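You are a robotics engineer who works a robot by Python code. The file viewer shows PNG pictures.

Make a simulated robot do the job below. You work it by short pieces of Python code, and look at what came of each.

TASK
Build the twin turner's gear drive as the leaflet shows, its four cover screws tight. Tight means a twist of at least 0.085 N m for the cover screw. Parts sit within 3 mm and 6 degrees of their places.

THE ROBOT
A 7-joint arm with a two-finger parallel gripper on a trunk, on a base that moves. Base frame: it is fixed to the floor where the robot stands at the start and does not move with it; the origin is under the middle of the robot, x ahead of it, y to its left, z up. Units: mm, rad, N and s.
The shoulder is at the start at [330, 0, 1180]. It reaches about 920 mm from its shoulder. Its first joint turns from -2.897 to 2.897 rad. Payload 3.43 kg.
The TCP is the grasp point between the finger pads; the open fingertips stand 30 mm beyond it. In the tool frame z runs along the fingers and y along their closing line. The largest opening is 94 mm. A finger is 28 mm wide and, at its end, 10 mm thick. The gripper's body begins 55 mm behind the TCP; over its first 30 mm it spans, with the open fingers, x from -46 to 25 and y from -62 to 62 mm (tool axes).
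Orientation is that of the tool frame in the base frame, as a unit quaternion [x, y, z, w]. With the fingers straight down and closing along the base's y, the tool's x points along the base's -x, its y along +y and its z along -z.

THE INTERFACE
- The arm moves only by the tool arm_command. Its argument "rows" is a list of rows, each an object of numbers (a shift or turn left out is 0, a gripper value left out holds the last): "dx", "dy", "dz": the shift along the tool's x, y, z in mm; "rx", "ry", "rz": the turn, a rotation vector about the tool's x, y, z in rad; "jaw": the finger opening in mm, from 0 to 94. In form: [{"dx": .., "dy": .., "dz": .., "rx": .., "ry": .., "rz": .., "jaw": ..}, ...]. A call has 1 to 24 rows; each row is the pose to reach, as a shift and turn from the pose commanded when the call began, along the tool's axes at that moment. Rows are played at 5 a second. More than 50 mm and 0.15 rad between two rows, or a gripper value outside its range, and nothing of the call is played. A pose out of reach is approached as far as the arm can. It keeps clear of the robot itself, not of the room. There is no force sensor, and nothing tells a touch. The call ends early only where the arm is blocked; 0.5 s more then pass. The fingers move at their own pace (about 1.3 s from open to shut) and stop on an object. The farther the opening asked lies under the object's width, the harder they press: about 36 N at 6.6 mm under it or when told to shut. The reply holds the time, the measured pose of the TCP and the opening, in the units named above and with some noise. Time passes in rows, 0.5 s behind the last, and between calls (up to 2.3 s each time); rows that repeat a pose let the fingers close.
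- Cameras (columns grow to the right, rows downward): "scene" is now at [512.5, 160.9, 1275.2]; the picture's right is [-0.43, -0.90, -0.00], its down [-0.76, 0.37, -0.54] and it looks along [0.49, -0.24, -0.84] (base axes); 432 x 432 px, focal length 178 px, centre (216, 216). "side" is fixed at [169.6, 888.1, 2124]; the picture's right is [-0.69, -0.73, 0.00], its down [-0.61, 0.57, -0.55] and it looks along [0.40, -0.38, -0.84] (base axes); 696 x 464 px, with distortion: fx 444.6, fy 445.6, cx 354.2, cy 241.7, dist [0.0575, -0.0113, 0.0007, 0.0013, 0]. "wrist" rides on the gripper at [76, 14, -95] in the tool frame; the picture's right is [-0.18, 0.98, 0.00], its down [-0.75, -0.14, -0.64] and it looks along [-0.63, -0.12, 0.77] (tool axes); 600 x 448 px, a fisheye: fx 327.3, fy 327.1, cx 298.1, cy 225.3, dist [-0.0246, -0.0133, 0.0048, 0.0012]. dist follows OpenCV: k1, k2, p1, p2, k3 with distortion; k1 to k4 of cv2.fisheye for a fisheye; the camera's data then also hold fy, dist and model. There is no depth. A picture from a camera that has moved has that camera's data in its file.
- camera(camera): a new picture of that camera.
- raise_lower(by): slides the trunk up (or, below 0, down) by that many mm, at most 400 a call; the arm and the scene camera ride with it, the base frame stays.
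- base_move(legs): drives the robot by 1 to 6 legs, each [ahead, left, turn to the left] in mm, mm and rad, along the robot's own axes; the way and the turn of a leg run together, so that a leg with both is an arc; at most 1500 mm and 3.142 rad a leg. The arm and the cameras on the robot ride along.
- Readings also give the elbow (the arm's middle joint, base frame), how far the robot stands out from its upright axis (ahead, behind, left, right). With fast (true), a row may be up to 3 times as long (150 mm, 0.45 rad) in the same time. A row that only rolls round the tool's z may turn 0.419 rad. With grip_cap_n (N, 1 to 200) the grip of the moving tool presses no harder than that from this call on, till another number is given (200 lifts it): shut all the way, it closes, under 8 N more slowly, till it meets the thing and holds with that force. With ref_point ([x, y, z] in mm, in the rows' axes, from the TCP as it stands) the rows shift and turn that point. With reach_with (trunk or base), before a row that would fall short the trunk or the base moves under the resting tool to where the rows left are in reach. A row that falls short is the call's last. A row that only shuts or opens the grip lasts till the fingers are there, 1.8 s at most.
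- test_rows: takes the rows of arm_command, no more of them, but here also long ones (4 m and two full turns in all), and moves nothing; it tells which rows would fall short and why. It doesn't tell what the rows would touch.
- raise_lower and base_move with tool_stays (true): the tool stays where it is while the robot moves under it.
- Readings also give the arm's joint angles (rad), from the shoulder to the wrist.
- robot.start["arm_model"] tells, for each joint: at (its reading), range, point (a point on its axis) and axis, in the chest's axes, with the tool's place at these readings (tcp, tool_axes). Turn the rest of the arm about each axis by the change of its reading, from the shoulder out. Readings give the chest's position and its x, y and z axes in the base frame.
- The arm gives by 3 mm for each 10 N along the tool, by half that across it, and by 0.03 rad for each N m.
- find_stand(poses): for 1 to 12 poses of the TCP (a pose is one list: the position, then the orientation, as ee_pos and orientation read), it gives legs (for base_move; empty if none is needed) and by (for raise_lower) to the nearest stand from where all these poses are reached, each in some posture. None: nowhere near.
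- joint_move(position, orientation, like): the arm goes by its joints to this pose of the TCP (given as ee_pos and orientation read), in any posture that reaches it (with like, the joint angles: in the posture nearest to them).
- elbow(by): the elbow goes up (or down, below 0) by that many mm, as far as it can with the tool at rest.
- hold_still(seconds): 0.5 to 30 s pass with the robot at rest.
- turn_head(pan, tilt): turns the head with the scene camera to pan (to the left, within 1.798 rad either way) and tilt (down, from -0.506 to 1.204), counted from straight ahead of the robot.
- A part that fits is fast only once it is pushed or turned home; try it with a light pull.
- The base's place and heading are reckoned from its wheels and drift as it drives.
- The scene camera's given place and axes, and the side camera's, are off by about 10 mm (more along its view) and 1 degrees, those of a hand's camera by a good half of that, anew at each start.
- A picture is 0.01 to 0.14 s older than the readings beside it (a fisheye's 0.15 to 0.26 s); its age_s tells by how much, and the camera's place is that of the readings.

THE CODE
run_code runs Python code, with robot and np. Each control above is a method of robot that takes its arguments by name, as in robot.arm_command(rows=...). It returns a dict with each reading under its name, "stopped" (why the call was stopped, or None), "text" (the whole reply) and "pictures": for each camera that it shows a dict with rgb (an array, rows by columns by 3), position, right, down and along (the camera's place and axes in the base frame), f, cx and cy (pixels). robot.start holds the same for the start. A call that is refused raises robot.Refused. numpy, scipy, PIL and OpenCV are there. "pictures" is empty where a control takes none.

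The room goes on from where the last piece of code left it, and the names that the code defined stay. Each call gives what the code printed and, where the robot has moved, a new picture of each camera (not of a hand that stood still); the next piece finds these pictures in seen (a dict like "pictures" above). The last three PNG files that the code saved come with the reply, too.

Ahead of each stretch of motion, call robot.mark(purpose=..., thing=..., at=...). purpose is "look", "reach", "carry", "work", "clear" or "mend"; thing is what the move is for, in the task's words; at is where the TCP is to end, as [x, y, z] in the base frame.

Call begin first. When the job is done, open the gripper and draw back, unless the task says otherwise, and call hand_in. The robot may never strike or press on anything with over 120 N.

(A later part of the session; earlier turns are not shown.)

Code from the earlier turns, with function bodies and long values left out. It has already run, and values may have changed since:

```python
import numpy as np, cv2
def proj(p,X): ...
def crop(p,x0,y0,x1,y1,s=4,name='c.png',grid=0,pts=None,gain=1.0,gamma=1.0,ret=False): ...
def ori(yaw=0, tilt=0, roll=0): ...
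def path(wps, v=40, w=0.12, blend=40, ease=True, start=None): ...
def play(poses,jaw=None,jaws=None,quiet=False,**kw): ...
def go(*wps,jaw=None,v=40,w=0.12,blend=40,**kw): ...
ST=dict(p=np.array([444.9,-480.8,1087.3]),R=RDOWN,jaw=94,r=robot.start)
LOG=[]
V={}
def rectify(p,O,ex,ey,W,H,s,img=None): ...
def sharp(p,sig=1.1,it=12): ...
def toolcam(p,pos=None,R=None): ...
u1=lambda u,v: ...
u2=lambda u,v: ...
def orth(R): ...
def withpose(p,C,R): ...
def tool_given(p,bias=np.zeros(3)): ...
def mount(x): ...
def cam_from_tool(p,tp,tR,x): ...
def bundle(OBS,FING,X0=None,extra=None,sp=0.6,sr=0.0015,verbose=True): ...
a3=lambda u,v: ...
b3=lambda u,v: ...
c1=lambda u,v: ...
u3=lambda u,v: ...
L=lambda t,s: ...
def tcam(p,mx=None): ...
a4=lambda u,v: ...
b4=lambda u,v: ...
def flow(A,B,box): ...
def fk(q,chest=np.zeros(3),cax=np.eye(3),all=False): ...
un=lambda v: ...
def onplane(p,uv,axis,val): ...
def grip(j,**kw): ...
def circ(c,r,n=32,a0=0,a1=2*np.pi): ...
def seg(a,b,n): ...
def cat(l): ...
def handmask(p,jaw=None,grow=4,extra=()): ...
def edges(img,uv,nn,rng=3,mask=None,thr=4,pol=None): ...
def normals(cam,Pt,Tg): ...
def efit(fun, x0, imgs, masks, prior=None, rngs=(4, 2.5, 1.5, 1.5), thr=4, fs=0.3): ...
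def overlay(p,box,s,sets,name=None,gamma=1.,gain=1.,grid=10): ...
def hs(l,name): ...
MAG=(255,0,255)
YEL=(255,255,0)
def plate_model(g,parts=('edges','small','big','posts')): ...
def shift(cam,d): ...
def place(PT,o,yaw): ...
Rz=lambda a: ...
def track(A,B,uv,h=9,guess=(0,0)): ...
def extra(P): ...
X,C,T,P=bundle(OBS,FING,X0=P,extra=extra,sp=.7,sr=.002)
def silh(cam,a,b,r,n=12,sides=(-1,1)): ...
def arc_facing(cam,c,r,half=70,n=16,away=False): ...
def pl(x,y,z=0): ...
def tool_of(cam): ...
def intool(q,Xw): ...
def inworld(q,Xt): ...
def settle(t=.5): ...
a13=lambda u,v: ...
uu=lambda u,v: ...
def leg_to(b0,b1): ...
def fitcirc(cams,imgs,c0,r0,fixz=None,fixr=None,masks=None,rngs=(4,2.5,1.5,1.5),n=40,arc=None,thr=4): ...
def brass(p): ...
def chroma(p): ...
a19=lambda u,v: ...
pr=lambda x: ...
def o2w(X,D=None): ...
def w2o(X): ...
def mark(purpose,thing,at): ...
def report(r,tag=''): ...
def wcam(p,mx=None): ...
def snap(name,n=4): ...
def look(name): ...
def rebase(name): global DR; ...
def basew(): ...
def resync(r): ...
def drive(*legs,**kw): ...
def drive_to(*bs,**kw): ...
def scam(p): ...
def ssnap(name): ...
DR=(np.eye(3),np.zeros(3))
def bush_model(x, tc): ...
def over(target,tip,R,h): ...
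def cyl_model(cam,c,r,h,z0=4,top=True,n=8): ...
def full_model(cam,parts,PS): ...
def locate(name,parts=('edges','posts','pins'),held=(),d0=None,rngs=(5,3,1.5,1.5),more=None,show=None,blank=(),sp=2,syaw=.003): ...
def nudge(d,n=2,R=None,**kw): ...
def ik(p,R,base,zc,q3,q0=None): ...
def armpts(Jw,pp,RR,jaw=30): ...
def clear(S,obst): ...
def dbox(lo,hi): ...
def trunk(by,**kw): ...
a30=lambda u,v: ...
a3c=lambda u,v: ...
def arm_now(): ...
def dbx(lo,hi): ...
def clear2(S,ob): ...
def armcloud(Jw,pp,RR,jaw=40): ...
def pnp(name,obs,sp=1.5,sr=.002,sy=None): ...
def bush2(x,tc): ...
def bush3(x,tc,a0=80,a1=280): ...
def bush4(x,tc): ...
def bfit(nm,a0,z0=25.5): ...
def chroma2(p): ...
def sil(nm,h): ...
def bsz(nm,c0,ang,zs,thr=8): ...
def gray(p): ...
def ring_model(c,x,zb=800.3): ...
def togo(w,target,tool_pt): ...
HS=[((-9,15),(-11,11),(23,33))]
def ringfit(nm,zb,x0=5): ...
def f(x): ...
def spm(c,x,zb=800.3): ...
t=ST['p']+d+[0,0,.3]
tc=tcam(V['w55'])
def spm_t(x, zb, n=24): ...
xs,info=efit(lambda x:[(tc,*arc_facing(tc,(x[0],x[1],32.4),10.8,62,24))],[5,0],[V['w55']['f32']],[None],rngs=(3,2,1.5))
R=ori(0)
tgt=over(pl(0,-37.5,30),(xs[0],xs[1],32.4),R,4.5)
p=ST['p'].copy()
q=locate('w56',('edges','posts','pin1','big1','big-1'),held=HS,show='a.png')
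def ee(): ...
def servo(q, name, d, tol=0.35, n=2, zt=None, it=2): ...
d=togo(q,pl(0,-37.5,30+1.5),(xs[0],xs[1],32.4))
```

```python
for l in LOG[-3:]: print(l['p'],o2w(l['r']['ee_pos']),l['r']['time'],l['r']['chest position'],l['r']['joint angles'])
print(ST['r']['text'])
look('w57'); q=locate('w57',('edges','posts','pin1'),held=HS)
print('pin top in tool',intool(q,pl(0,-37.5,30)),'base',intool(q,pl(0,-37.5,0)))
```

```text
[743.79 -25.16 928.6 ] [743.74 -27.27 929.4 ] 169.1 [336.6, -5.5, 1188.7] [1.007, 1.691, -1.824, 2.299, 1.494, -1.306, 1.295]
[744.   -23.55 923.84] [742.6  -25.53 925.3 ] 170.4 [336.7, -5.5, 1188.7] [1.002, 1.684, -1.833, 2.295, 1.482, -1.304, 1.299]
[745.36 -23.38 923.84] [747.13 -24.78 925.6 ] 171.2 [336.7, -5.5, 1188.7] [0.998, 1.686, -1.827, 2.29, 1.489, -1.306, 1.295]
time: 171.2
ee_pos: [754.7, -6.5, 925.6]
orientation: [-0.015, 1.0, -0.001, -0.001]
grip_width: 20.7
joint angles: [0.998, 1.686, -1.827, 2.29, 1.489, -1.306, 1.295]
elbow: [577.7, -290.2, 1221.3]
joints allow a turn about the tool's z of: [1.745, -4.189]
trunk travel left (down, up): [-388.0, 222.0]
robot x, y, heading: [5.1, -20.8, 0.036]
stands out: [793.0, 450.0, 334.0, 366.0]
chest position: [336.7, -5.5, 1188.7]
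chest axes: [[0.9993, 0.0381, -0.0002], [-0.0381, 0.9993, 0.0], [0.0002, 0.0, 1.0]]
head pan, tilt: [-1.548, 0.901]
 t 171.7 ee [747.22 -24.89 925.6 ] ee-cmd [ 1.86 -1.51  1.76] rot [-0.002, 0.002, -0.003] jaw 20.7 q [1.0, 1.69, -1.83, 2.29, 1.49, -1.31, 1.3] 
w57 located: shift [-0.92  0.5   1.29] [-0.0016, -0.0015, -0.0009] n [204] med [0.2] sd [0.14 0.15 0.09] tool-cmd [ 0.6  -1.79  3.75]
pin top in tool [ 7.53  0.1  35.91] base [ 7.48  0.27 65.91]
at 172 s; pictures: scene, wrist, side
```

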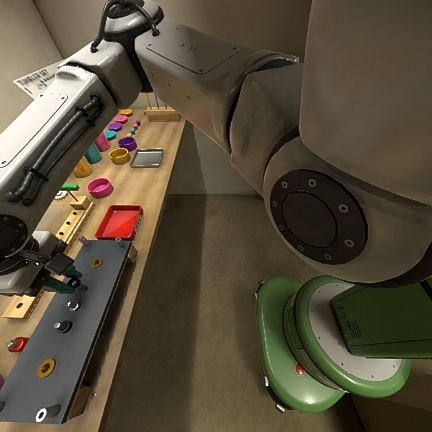

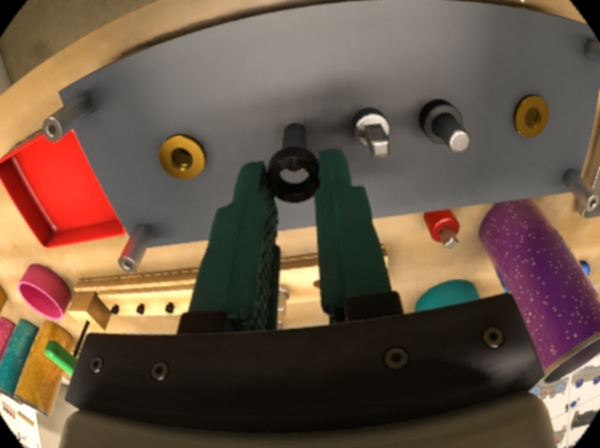

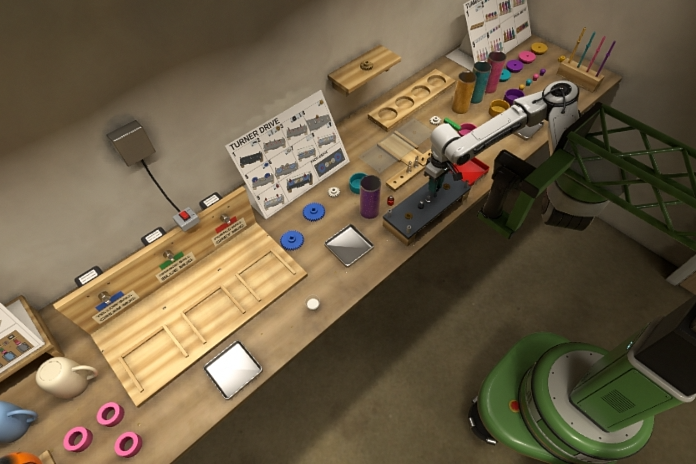

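```python
nudge([0,0.3,-2.5],2); report(ST['r'])
e=ee()
if abs(e[0]-744.3)<1.0 and abs(e[1]+25.1)<.8:
    p=ST['p'].copy()
    r=play([(p+[0,0,-z],ST['R']) for z in (1.5,3,5,8,12)])
```

```text
t 172.4 ee [745.37 -26.53 922.7 ] ee-cmd [ 0.01 -3.45  1.36] rot [-0.002, 0.002, -0.003] jaw 20.7 q [1.0, 1.68, -1.83, 2.29, 1.48, -1.3, 1.3]
at 172 s; pictures: scene, wrist, side
```

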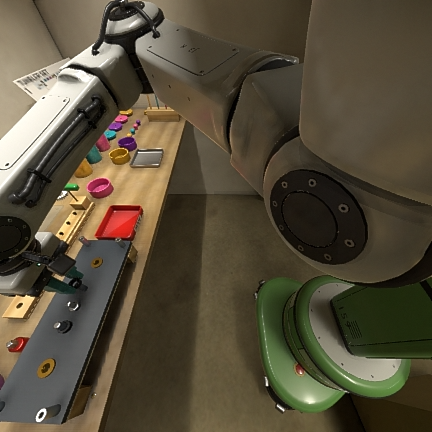

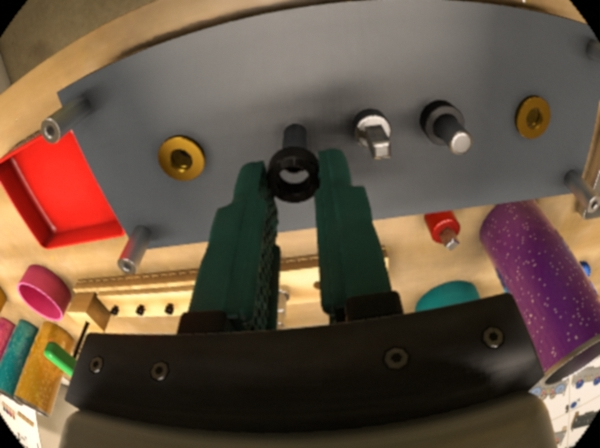

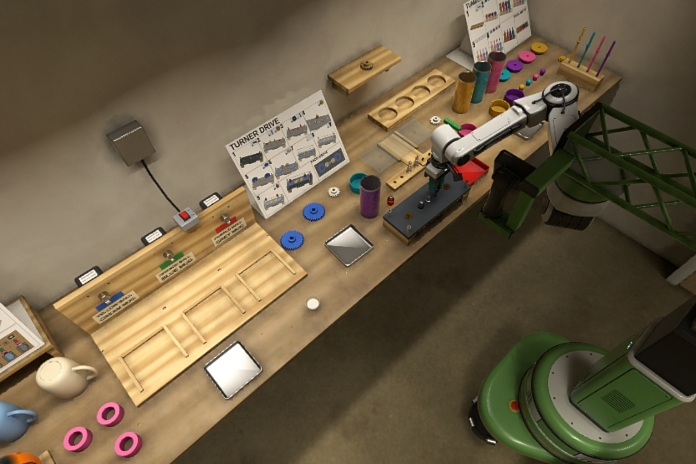

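```python
prev=None
for i,l in enumerate(LOG):
    r=l['r']; e=np.array(r['ee_pos'])
    if prev is not None:
        dc=l['p']-prev['p']; de=(e-np.array(prev['r']['ee_pos']))
        if r['time']>95: de=DR[0]@de
        dq=(np.array(r['joint angles'])-prev['r']['joint angles'])*1000
        if np.linalg.norm(dc)<16: print(i,r['time'],'dcmd',dc,'de-dc',de-dc,'dq',dq.round(0),'jaw',r['grip_width'],'z',e[2])
    prev=l
```

```text
4 11.4 dcmd [0. 0. 0.] de-dc [1.3 2.5 1.4] dq [-1.  0.  2. -1.  2. -2. -1.] jaw 10.6 z 861.3
6 14.8 dcmd [ -0.32   0.75 -12.33] de-dc [-0.58 -0.25 -1.57] dq [ -6. -22. -30.  -7. -35.   9.   2.] jaw 10.6 z 918.8
7 16.4 dcmd [ 0.5 -0.4 -8. ] de-dc [0.9 1.3 0.9] dq [  0. -13. -14.  -5. -20.   4.   2.] jaw 10.6 z 911.7
8 18.2 dcmd [ -0.2   0.  -12. ] de-dc [ 1.  -2.3  4.5] dq [  0. -15. -15.  -9. -19.   5.  -7.] jaw 10.6 z 904.2
9 19.3 dcmd [ 0.  0. -3.] de-dc [0.2 0.  2.5] dq [-1. -2. -2. -2.  0.  0.  0.] jaw 10.6 z 903.7
10 20.6 dcmd [ 0.   0.  11.5] de-dc [ -0.2   0.  -11.4] dq [ 3.  0.  3.  7. -2. -2.  3.] jaw 10.6 z 903.8
11 22.1 dcmd [0. 0. 0.] de-dc [-0.9  1.5  3.7] dq [-2.  7.  7. -1. 11. -9.  0.] jaw 22.4 z 907.5
13 26.2 dcmd [0. 0. 0.] de-dc [1.2 1.2 0.3] dq [ 0. -2.  1. -2.  0.  0.  0.] jaw 10.5 z 858.0
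16 32.8 dcmd [0. 0. 0.] de-dc [-1.  -1.1 -5.6] dq [  1.  -7. -10.   2. -11.   4.   2.] jaw 34.5 z 896.7
21 53.4 dcmd [0. 0. 0.] de-dc [-0.3 -0.3  0. ] dq [ 2.  0.  0.  0.  0.  0. -2.] jaw 0.0 z 846.5
24 59.2 dcmd [0. 0. 0.] de-dc [-0.5 -1.1  0.8] dq [ 0.  2.  1.  0.  2. -2. -1.] jaw 25.4 z 840.3
27 70.7 dcmd [ 2.47  3.85 -1.49] de-dc [ 1.13  0.85 -1.51] dq [-13.  -5.  -2. -21.   0.   0.  -9.] jaw 25.4 z 902.4
29 74.3 dcmd [0. 0. 4.] de-dc [ 0.  -0.2 -4. ] dq [ 2.  0.  2.  0.  2.  0. -1.] jaw 32.5 z 891.9
30 74.6 dcmd [0. 0. 0.] de-dc [0.  0.1 0. ] dq [0. 0. 0. 0. 0. 0. 0.] jaw 32.1 z 891.9
31 75.2 dcmd [ 0.  0. 11.] de-dc [ 0.6 -0.5 -0.7] dq [  5.  14.  21.   7.  21. -11.  -2.] jaw 32.2 z 902.2
32 76.1 dcmd [0. 0. 0.] de-dc [0.2 0.  0. ] dq [-3.  5. -9. -2.  0. 11.  0.] jaw 12.4 z 902.2
33 77.4 dcmd [  0.   0. -15.] de-dc [-0.4  1.   8.7] dq [ -4. -14. -12.  -7. -18.   3.   0.] jaw 12.4 z 895.9
39 104.2 dcmd [0. 0. 0.] de-dc [-0.11 -0.3  -0.5 ] dq [-2. -2.  2. -3.  0. -2. -1.] jaw 25.9 z 839.5
43 118.6 dcmd [ -1.29  -0.92 -10.5 ] de-dc [0.18 0.66 4.  ] dq [  4.  -7. -20. -15. -26.  20.   7.] jaw 25.9 z 899.8
44 120.1 dcmd [-6.04  0.17  2.44] de-dc [-1.22 -1.83 -2.14] dq [ 122.  -86.  -83.    3. -296.   42.   23.] jaw 25.9 z 900.1
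45 121.4 dcmd [2.1 1.5 0.3] de-dc [ 0.2   1.42 -1.1 ] dq [-9. -2.  7. -3. 10. -6. -2.] jaw 25.9 z 899.3
46 123.2 dcmd [0.7 0.2 1.4] de-dc [-0.92 -0.69 -0.8 ] dq [ 0. -1.  0.  1. -2. -3.  0.] jaw 25.9 z 899.9
47 124.8 dcmd [-1.5 -0.3 -6. ] de-dc [ 1.77 -0.61  3.5 ] dq [  7. -13.  -7.  -7. -29.   2.   2.] jaw 25.9 z 897.4
48 125.9 dcmd [-0.3  0.   3. ] de-dc [-0.2  -0.08 -3.1 ] dq [-1.  2.  1.  4.  8. -9. -2.] jaw 25.9 z 897.3
49 127.6 dcmd [-2.99  0.    2.78] de-dc [-1.95  1.67  0.12] dq [  92.  -61.  -64.  -21. -221.   61.   26.] jaw 25.9 z 900.2
50 128.7 dcmd [ 2.2 -1.4  0. ] de-dc [ 0.77  0.4  -1.6 ] dq [-2. -2.  5. -9.  3.  7. -2.] jaw 25.9 z 898.6
51 130.2 dcmd [-0.3 -0.1 -5.5] de-dc [ 0.59 -0.11  4.6 ] dq [  6.  -7.  -3.  -7. -17.   9.   2.] jaw 25.9 z 897.7
52 131.8 dcmd [-0.3 -0.9  2.6] de-dc [-0.29  1.32 -2.1 ] dq [-2.  4.  1.  4. 12. -4. -4.] jaw 25.9 z 898.2
53 133.6 dcmd [2.4 0.  1.2] de-dc [-2.5  0.  -0.9] dq [-11.  12.   0.  -2.   5.   2.  14.] jaw 25.9 z 898.5
54 135.0 dcmd [ 1.5  0.9 -0.6] de-dc [ 0.75 -2.58 -1.3 ] dq [-3. -5.  2. -9.  0.  0.  0.] jaw 25.9 z 896.6
55 136.2 dcmd [-0.8  0.  -4.5] de-dc [-0.13  2.03  2.1 ] dq [ 0. -5. -2. -5. -5.  2.  0.] jaw 25.9 z 894.2
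56 137.5 dcmd [0. 0. 0.] de-dc [0.06 1.9  0.2 ] dq [ 2. -4. -3.  0. -5.  1.  0.] jaw 33.8 z 894.4
62 151.7 dcmd [0. 0. 0.] de-dc [0.21 0.19 0.5 ] dq [ 0.  0.  2.  0.  0. -2.  0.] jaw 20.7 z 835.1
65 159.3 dcmd [0.  0.  2.5] de-dc [-0.61 -0.18 -4.  ] dq [ -2.  -3. -19.   2. -23.  13.   7.] jaw 26.6 z 895.3
68 165.4 dcmd [0. 0. 0.] de-dc [-0.93 -0.77  0.1 ] dq [-2. -2.  0. -5.  0.  0. -2.] jaw 20.7 z 832.2
70 170.4 dcmd [ 0.21  1.61 -4.76] de-dc [-1.35  0.13  0.66] dq [ -5.  -7.  -9.  -4. -12.   2.   4.] jaw 20.7 z 925.3
71 171.2 dcmd [1.36 0.17 0.  ] de-dc [3.17 0.58 0.3 ] dq [-4.  2.  6. -5.  7. -2. -4.] jaw 20.7 z 925.6
72 172.4 dcmd [ 0.   0.3 -2.5] de-dc [-1.76 -2.04 -0.4 ] dq [  0.  -5.  -7.   0. -11.   2.   2.] jaw 20.7 z 922.7
at 172 s; pictures: none, as the robot has not moved
```

```python
snap('w58')
for n in ('w56','w57','w58'):
    q=locate(n,('edges','posts','pin1'),held=HS,sp=5)
    print('   pin top in tool',intool(q,pl(0,-37.5,30)),'tp',q['tp'],'ee',o2w(V[n]['r']['ee_pos']),'cmd',V[n]['cp'])
    r=V[n]['r']; print('   fk',fk(np.array(r['joint angles']),np.array(r['chest position']),np.array(r['chest axes']))[0], r['ee_pos'])
hs([crop(V[n],255,110,335,210,6,ret=True,gamma=.6) for n in ('w56','w57','w58')],'a.png')
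```

```text
w56 located: shift [-0.59  0.88  0.83] [-0.0032, -0.002, -0.0017] n [214] med [0.2] sd [0.13 0.16 0.09] tool-cmd [-0.2  -1.57  1.69]
   pin top in tool [ 5.19  1.67 38.58] tp [743.59 -26.73 930.29] ee [743.75 -26.97 929.5 ] cmd [743.79 -25.16 928.6 ]
   fk [750.72  -7.19 928.7 ] [751.4, -8.8, 929.5]
w57 located: shift [-0.93  0.5   1.29] [-0.0016, -0.0017, -0.0009] n [205] med [0.2] sd [0.14 0.15 0.09] tool-cmd [ 0.59 -1.79  3.75]
   pin top in tool [ 7.53  0.1  35.9 ] tp [745.95 -25.17 927.59] ee [747.22 -24.89 925.6 ] cmd [745.36 -23.38 923.84]
   fk [753.35  -6.2  926.26] [754.8, -6.6, 925.6]
w58 located: shift [1.03 1.35 2.97] [-0.0022, -0.002, 0.0004] n [196] med [0.21] sd [0.13 0.16 0.09] tool-cmd [ 0.55 -2.3   4.61]
   pin top in tool [ 7.53  0.3  34.25] tp [745.91 -25.38 925.95] ee [745.37 -26.53 922.7 ] cmd [745.36 -23.08 921.34]
   fk [753.48  -5.99 923.93] [753.0, -8.3, 922.7]
at 172 s; pictures: a.png
```

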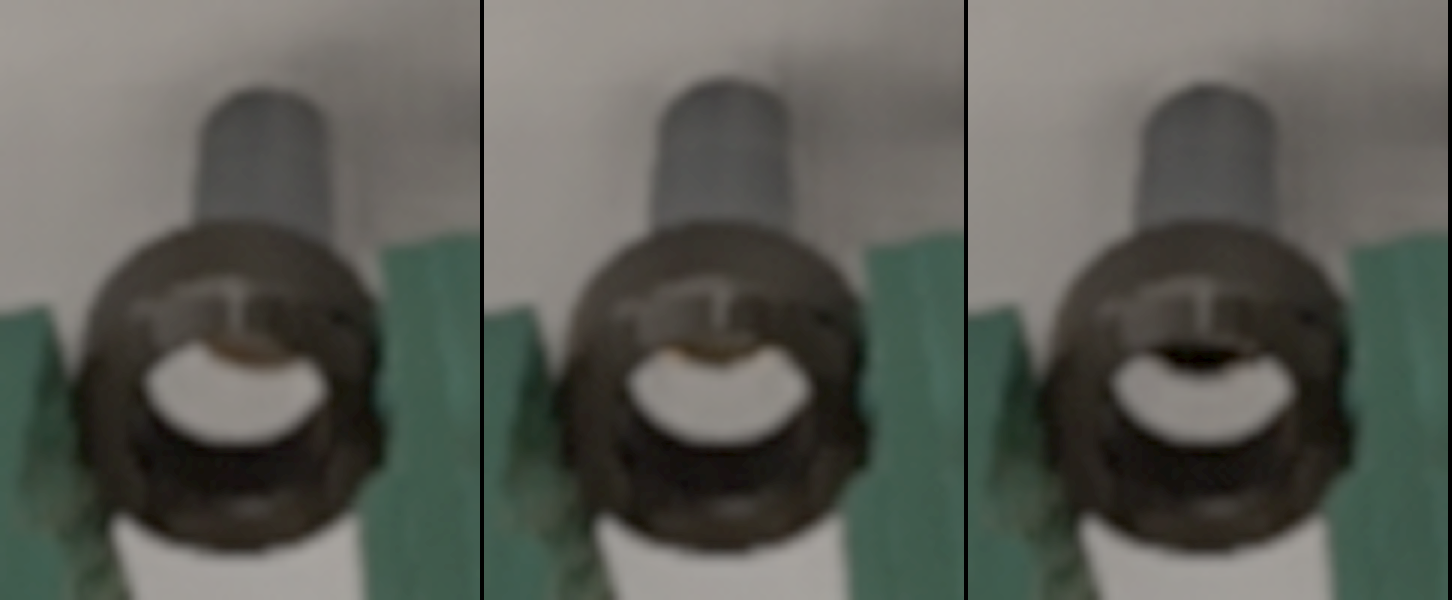

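```python
def fkw(r=None,D=None):
    r=r or ST['r']; return o2w(fk(np.array(r['joint angles']),np.array(r['chest position']),np.array(r['chest axes']))[0],D)
for n in C:
    if n[0]=='w' and int(n[1:])>=39:
        D=V[n].get('DR'); print(n,'vis-fk',C[n]['tp']-fkw(V[n]['r'],D),'vis-ee',C[n]['tp']-o2w(V[n]['r']['ee_pos'],D),'vis-cmd',C[n]['tp']-V[n]['cp'])
f0=fkw(V['w57']['r']); goal=f0+[-2.1,.2,0]
nudge([-2.2,0.2,-0.6],2); report(ST['r']); print(fkw()-goal)
if np.abs((fkw()-goal)[:2]).max()<.7:
    p=ST['p'].copy()
    r=play([(p+[0,0,-z],ST['R']) for z in (1.5,3,5,8,12)]); print(fkw()-goal)
```

```text
w39 vis-fk [-0.91 -0.25  0.05] vis-ee [-0.53 -0.32  0.28] vis-cmd [-1.73 -1.99  1.73]
w40 vis-fk [-1.03 -0.99  0.  ] vis-ee [-0.86  0.47  1.66] vis-cmd [-0.19 -2.01  6.42]
w41 vis-fk [-0.66 -0.63  0.  ] vis-ee [ 0.   -1.21  1.59] vis-cmd [-0.48 -1.94  3.45]
w42 vis-fk [-0.82 -0.44  0.21] vis-ee [-0.69  0.2  -0.37] vis-cmd [-2.38 -0.59  1.31]
w43 vis-fk [-0.85 -0.82 -0.09] vis-ee [-1.24 -0.28 -0.02] vis-cmd [-2.15 -0.47  0.46]
w44 vis-fk [-1.45 -0.32  0.02] vis-ee [-1.42  0.28  0.28] vis-cmd [-1.65 -0.33  5.16]
w45 vis-fk [-0.59 -1.07  0.17] vis-ee [-1.58 -0.39 -0.24] vis-cmd [-1.89  0.32  2.54]
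w46 vis-fk [-0.68 -1.15  0.72] vis-ee [-0.03 -1.3  -0.79] vis-cmd [-2.95 -0.49  1.19]
w47 vis-fk [-0.8   0.29  0.42] vis-ee [-0.94  0.8  -0.6 ] vis-cmd [-3.21 -0.96 -0.02]
w48 vis-fk [-1.02  0.18  0.19] vis-ee [-0.17 -1.12 -0.54] vis-cmd [-2.67 -0.94  2.14]
w49 vis-fk [-0.08 -0.18  0.18] vis-ee [-1.23  0.23  0.07] vis-cmd [-1.43 -0.77  1.37]
w52 vis-fk [-0.17 -0.4   0.29] vis-ee [ 0.14 -0.62  1.19] vis-cmd [-0.25 -1.52  2.68]
w53 vis-fk [-0.73 -1.09 -0.08] vis-ee [-1.05  0.96  0.38] vis-cmd [-0.13 -1.7   5.98]
w56 vis-fk [ 0.47 -1.39  1.59] vis-ee [-0.16  0.24  0.79] vis-cmd [-0.2  -1.57  1.69]
w57 vis-fk [ 0.16 -0.72  1.33] vis-ee [-1.27 -0.28  1.99] vis-cmd [ 0.59 -1.79  3.75]
w58 vis-fk [-0.02 -1.15  2.03] vis-ee [0.54 1.14 3.25] vis-cmd [ 0.55 -2.3   4.61]
 t 173.0 ee [743.3  -25.36 923.4 ] ee-cmd [ 0.14 -2.48  2.66] rot [-0.004, 0.002, -0.003] jaw 20.7 q [1.0, 1.68, -1.84, 2.3, 1.48, -1.3, 1.3] 
[-0.79 -0.05 -3.41]
at 173 s; pictures: scene, wrist, side
```

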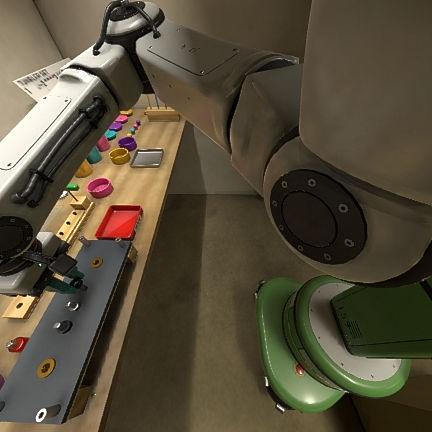

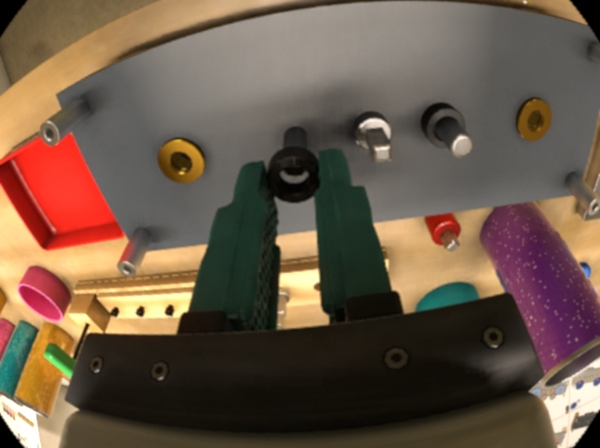

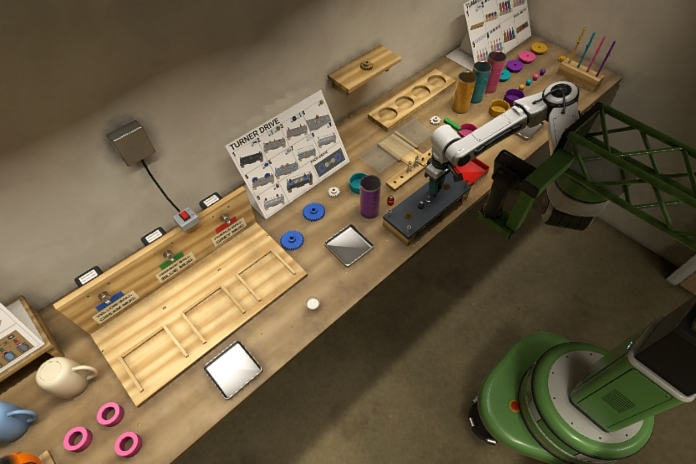

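```python
p=ST['p'].copy()+[.5,0,0]
r=play([(p+[0,0,-z],ST['R']) for z in (1,2.5,4.5,7)]); print(fkw()-goal,fkw()-ST['p'])
if (fkw()-ST['p'])[2]<4.2:
    t=ST['p'].copy(); t[2]=861.7+32.4-2-3.5
    r=go((t,None),v=9); print(fkw()-goal,fkw()-ST['p'],fkw())
```

```text
t 174.2 ee [743.4  -25.36 914.4 ] ee-cmd [-0.26 -2.48  0.66] rot [-0.004, 0.002, -0.003] jaw 20.7 q [1.0, 1.66, -1.85, 2.29, 1.45, -1.3, 1.3] 
[ -0.4    0.21 -11.42] [-0.37 -1.15  1.1 ]
 t 175.5 ee [743.4  -25.56 892.7 ] ee-cmd [-0.26 -2.68  4.1 ] rot [-0.004, 0.002, -0.003] jaw 20.7 q [0.99, 1.64, -1.9, 2.28, 1.4, -1.28, 1.31] 
[ -0.63   0.01 -32.95] [-0.6  -1.35  4.71] [743.06 -24.23 893.31]
at 176 s; pictures: scene, wrist, side
```

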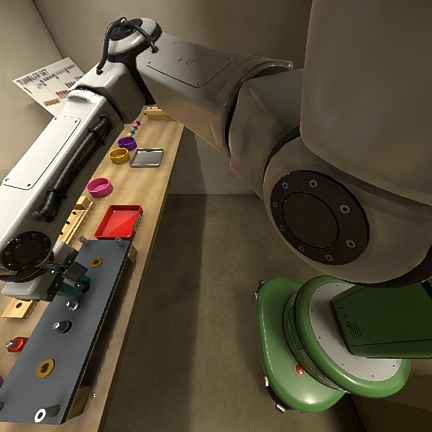

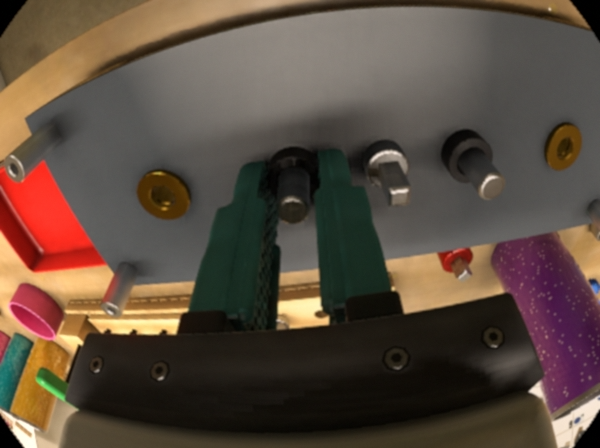

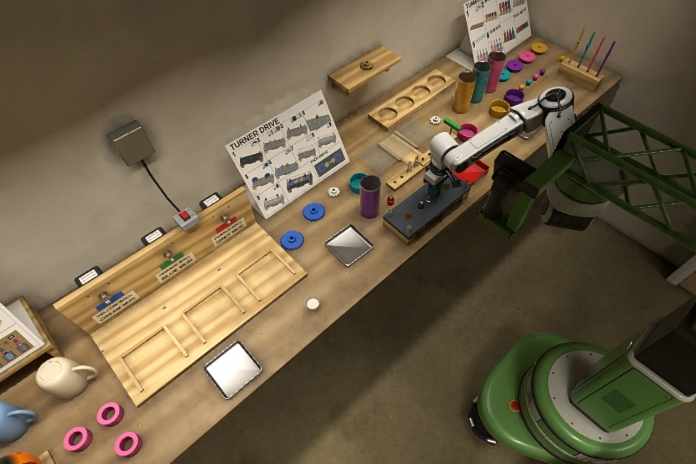

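```python
SH=[np.array([911.1,-76.05,0]),np.array([910.65,-115.3,0])]
for n in V:
    if n[0]!='w': continue
    try: q=C[n] if n in C else wcam(V[n])
    except Exception as e: continue
    m=handmask(V[n]) if 'r' in V[n] else None
    out=[]
    for s in SH:
        uv=proj(q,[s+[0,0,820],s+[0,0,870]]); ok=all(0<u<600 and 0<v<448 and not m[int(v),int(u)] for u,v in uv)
        out.append((ok,round(float(np.linalg.norm(np.array(q['position'])-s-[0,0,850])))))
    if out[0][0] or out[1][0]: print(n,out,np.array(q['position']))
```

```text
w1 [(True, 383), (True, 394)] [ 651.52   11.32 1118.09]
w3 [(True, 206), (True, 227)] [ 828.3    18.42 1013.61]
w4 [(True, 149), (True, 176)] [843.56  16.79 945.4 ]
w4b [(True, 150), (True, 176)] [843.21  15.48 947.33]
w5 [(True, 150), (True, 177)] [843.65  16.82 946.47]
w13 [(True, 129), (True, 150)] [841.59 -22.33 945.03]
w34 [(False, 375), (True, 376)] [ 593.2   -88.63 1049.45]
w35 [(False, 300), (True, 303)] [630.23 -70.54 954.94]
w36 [(False, 298), (True, 301)] [629.39 -71.93 947.25]
w37 [(False, 307), (True, 309)] [614.91 -73.15 929.4 ]
w38 [(False, 305), (True, 307)] [617.08 -71.98 929.47]
w39 [(False, 305), (True, 307)] [617.16 -71.27 929.76]
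w40 [(False, 304), (True, 307)] [616.72 -71.39 926.48]
w41 [(False, 305), (True, 307)] [616.35 -71.05 927.19]
w42 [(False, 309), (True, 312)] [608.64 -70.09 913.18]
w43 [(False, 306), (True, 309)] [611.05 -71.48 912.28]
w44 [(False, 306), (True, 309)] [611.12 -71.42 910.29]
w45 [(False, 307), (True, 309)] [610.66 -71.85 911.3 ]
w46 [(False, 305), (True, 308)] [612.07 -72.45 911.43]
w47 [(False, 304), (True, 306)] [613.32 -72.   909.64]
w48 [(False, 304), (True, 306)] [613.04 -71.9  907.09]
w50 [(True, 410), (True, 446)] [ 871.52  293.97 1021.75]
w51 [(True, 377), (True, 416)] [871.14 292.33 921.72]
at 176 s; pictures: none, as the robot has not moved
```

```python
def cam(n): return C[n] if n in C else wcam(V[n])
def upview(n,c,z0,z1,W=40,s=10,img=None,gamma=1.):
    q=cam(n); c=np.array(c,float); d=np.array(q['position'])-c; d[2]=0; d/=np.linalg.norm(d); ex=np.cross([0,0,1],d)
    xs=(np.arange(int(W*s))+.5)/s-W/2; zs=z1-(np.arange(int((z1-z0)*s))+.5)/s
    X,Z=np.meshgrid(xs,zs); P=np.array([c[0],c[1],0])+X[...,None]*ex+Z[...,None]*np.array([0,0,1.])
    uv=proj(q,P.reshape(-1,3)).reshape(*X.shape,2).astype(np.float32)
    im=cv2.remap(V[n]['rgb'] if img is None else img,uv[...,0],uv[...,1],cv2.INTER_CUBIC)
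    if gamma!=1: im=np.clip(255*(im/255.)**gamma,0,255).astype(np.uint8)
    for z in range(int(np.ceil(z0/5)*5),int(z1),5):
        Y=int((z1-z)*s); cv2.line(im,(0,Y),(8,Y),YEL,1); cv2.putText(im,str(z),(10,Y+4),0,.4,YEL,1)
    for x in range(-int(W/2//5)*5,int(W/2),5):
        Xp=int((x+W/2)*s); cv2.line(im,(Xp,0),(Xp,8),YEL,1); cv2.putText(im,str(x),(Xp-6,20),0,.4,YEL,1)
    return im
l=[]
for n in ('w13','w4b','w3'):
    q=cam(n); uv=proj(q,[SH[0]+[0,0,815],SH[0]+[0,0,872],SH[1]+[0,0,815],SH[1]+[0,0,872]]); lo=uv.min(0)-25; hi=uv.max(0)+25
    l.append(crop(sharp(V[n]),*lo,*hi,7,ret=True,grid=20))
hs(l[:1],'a.png'); hs(l[1:],'b.png')
hs([upview(n,s,805,880,36,10,sharp(V[n])) for n in ('w13','w38') for s in SH],'c.png')
```

```text
at 176 s; pictures: a.png, b.png, c.png
```

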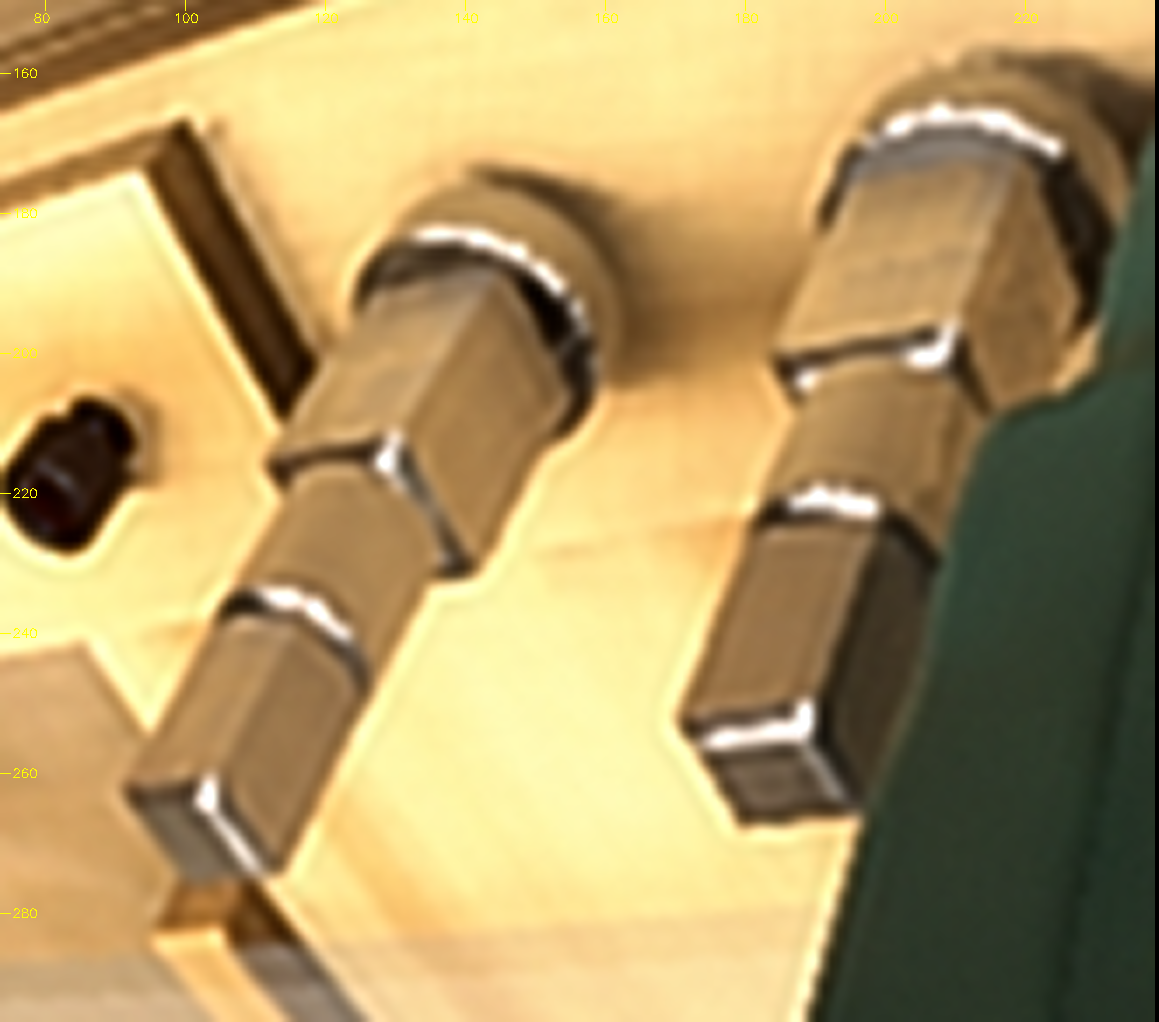

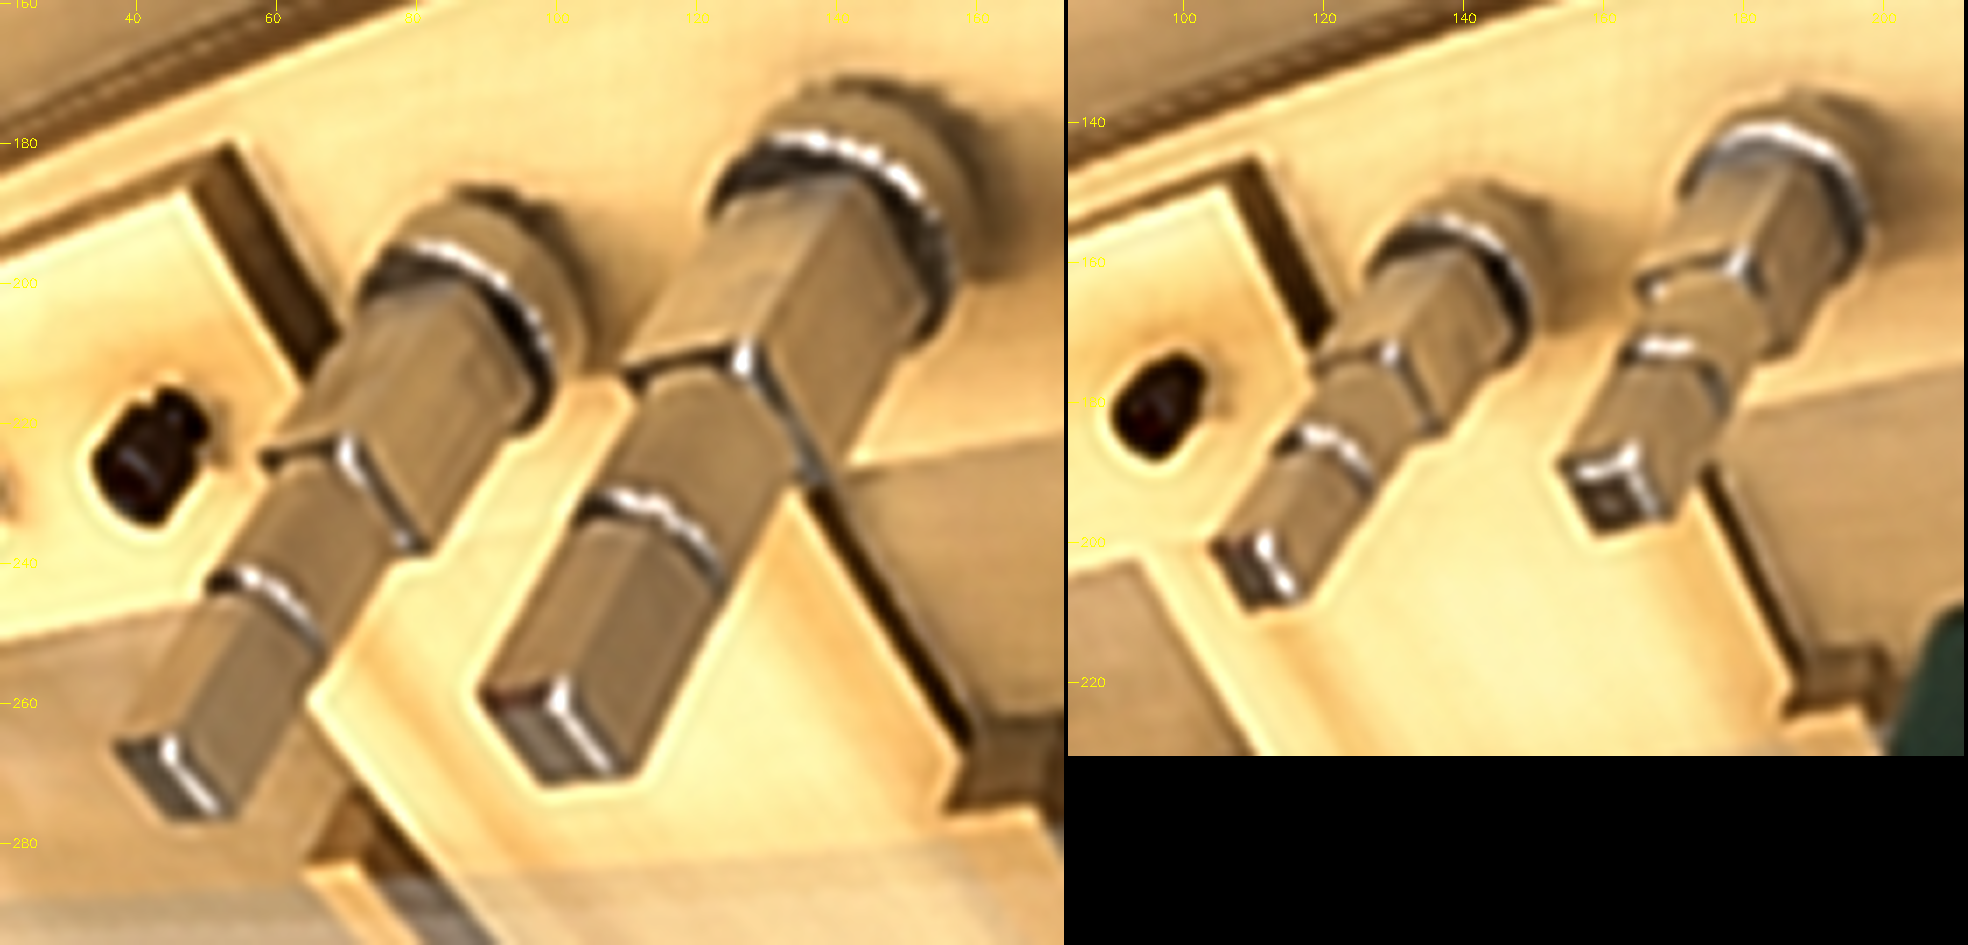

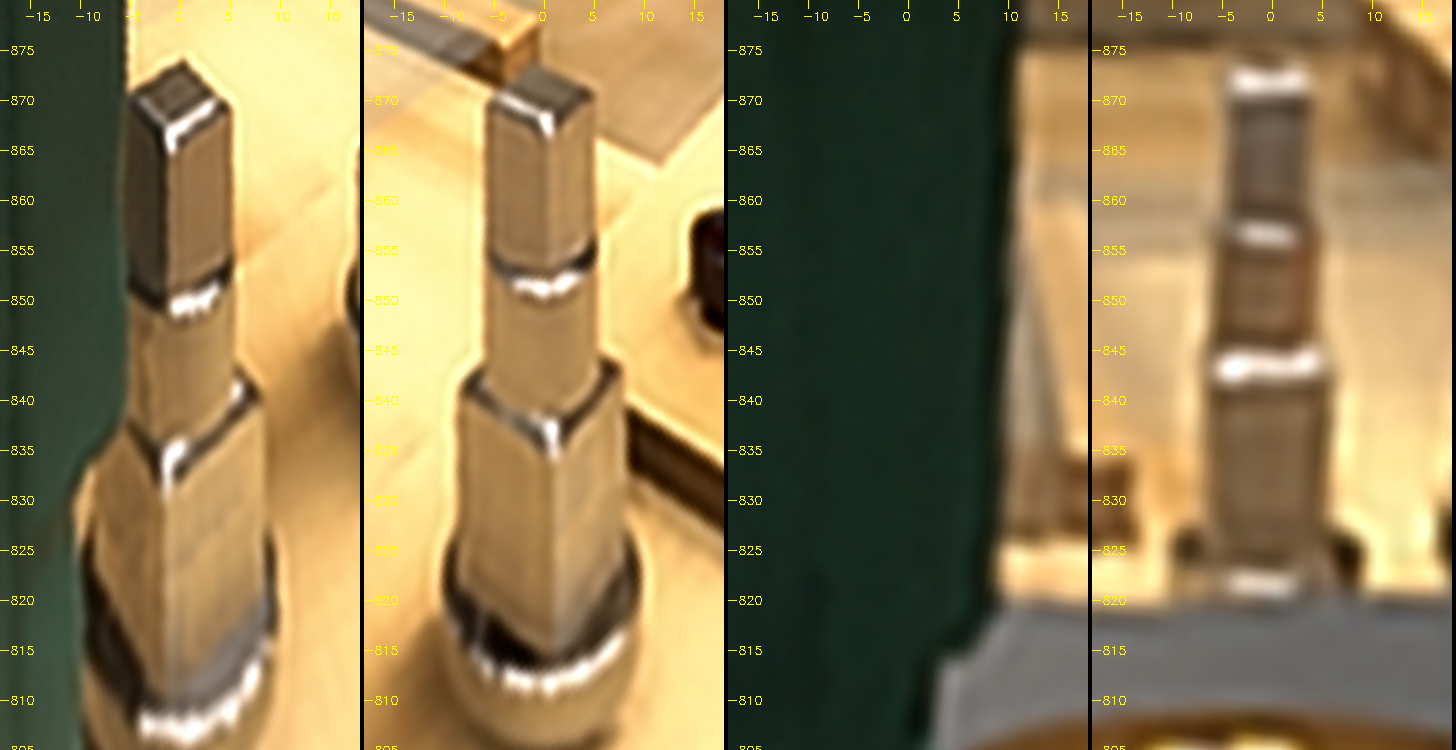

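```python
def sqpts(c,a,yaw,z): 
    return np.array([[c[0],c[1],z]])+np.array([[1,1,0],[-1,1,0],[-1,-1,0],[1,-1,0]])*a/2@Rz(yaw).T
def sq_vert(q,c,a,yaw,z0,z1,n=10):
    A=sqpts(c,a,yaw,z0); B=sqpts(c,a,yaw,z1); d=np.linalg.norm(A[:,:2]-np.array(q['position'])[:2],axis=1); far=np.argmax(d)
    return cat([seg(A[i],B[i],n) for i in range(4) if i!=far])
def shaft_m(q,x):
    c=x[:2]; return cat([sq_vert(q,c,x[3],x[2],826,840),sq_vert(q,c,x[4],x[2],858,868),silh(q,[*c,847],[*c,854],x[5],6)])
ns=['w13','w4b','w3','w4']
for k in (0,1):
    qs=[cam(n) for n in ns]
    x,info=efit(lambda x:[(q,*shaft_m(q,x)) for q in qs],[*SH[k][:2],-.01,12,8,5.5],[V[n]['f32'] for n in ns],[handmask(V[n]) for n in ns],rngs=(2,1.5,1.2))
    print(k,x,np.degrees(x[2]),info['n'],info['med'],info['sd'])
    SH[k][:2]=x[:2]
hs([overlay(V['w13'],(80,150,240,290),7,[(proj(cam('w13'),shaft_m(cam('w13'),x)[0]),MAG)])],'a.png')
```

```text
0 [909.99 -74.84  -0.01  12.07   7.79   5.63] -0.511712891626486 [46, 17, 61, 69] [0.17, 1.11, 0.22, 0.14] [0.08 0.09 0.   0.05 0.03 0.03]
1 [ 909.64 -113.43   -0.02   12.2     7.76    5.56] -0.8831942066544749 [68, 54, 68, 64] [0.14, 1.21, 0.17, 0.23] [0.11 0.16 0.   0.06 0.04 0.03]
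at 176 s; pictures: a.png
```

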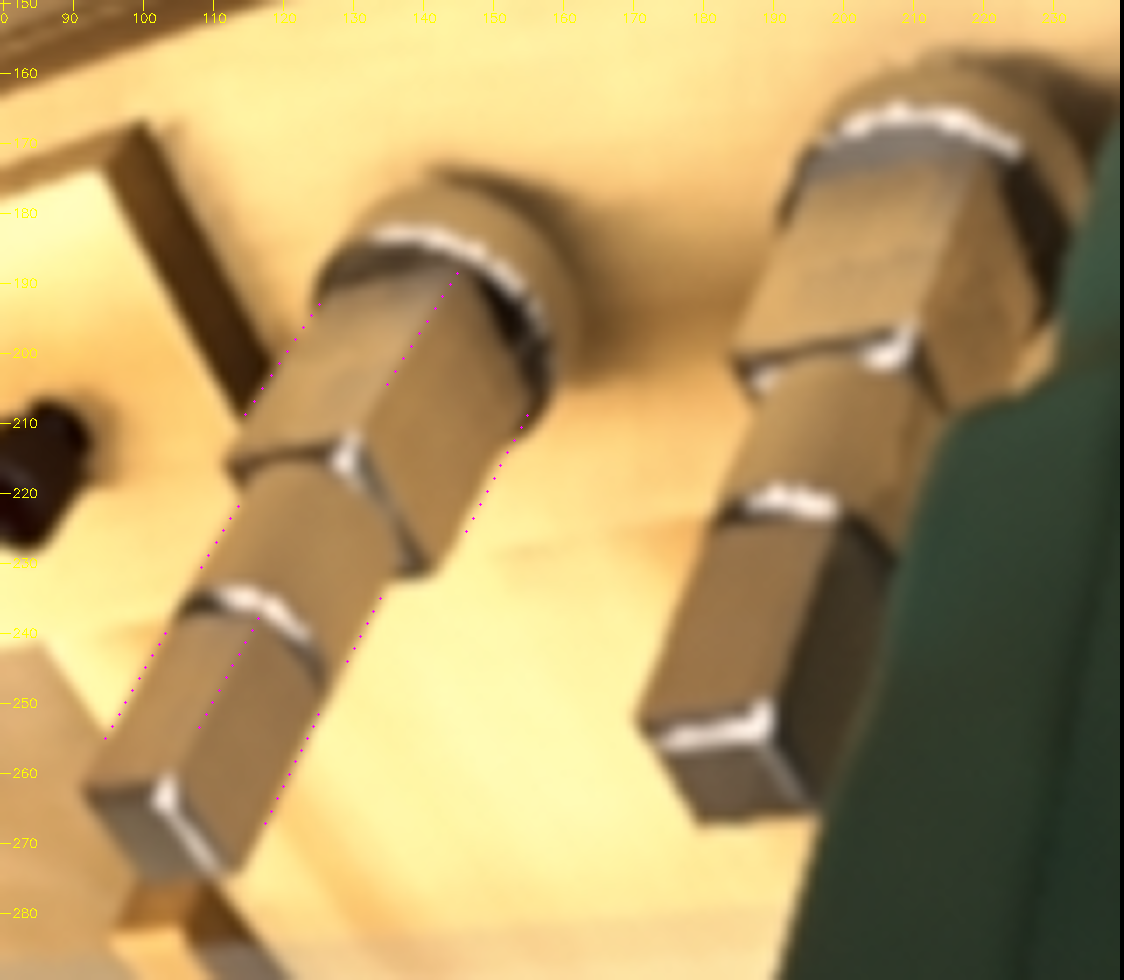

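```python
SH=[np.array([910.5,-75.5,0]),np.array([910.1,-114.3,0])]
p=ST['p'].copy()
mark('clear','spacer',p+[0,0,55])
play([(p+[0,0,2],ST['R']),(p+[0,0,3],ST['R'])],jaw=27,quiet=True); print(ST['r']['grip_width'])
R=ori(-.8); tgt=over(SH[0]+[0,0,826],(3,0,30.9),R,0); mark('reach','shaft',tgt)
ps=path([(p+[0,0,56],None),(tgt+[0,0,84],R),(tgt+[0,0,50],R)],blend=22)
js=[None]*len(ps); js[3]=23
r=play(ps,jaws=js)
q=look('w59'); print(fkw(),q['tp'])
overlay(V['w59'],(160,60,400,260),5,[(proj(q,shaft_m(q,[*SH[k][:2],-.012,12.1,7.8,5.6])[0]),MAG) for k in (0,1)],'a.png',grid=20);
```

```text
26.7
 t 178.4 ee [913.15 -80.65 908.3 ] ee-cmd [-0.35 -5.11  1.4 ] rot [-0.002, 0.002, -0.005] jaw 22.7 q [0.78, 1.6, -1.81, 1.6, 1.6, -1.33, 0.84] 
 t 178.9 ee [912.95 -80.65 908.5 ] ee-cmd [-0.55 -5.11  1.6 ] rot [-0.002, 0.002, -0.005] jaw 22.7 q [0.78, 1.6, -1.81, 1.6, 1.6, -1.33, 0.84] 
[912.21 -78.88 907.17] [913.24 -79.6  907.8 ]
at 179 s; pictures: scene, wrist, side, a.png
```

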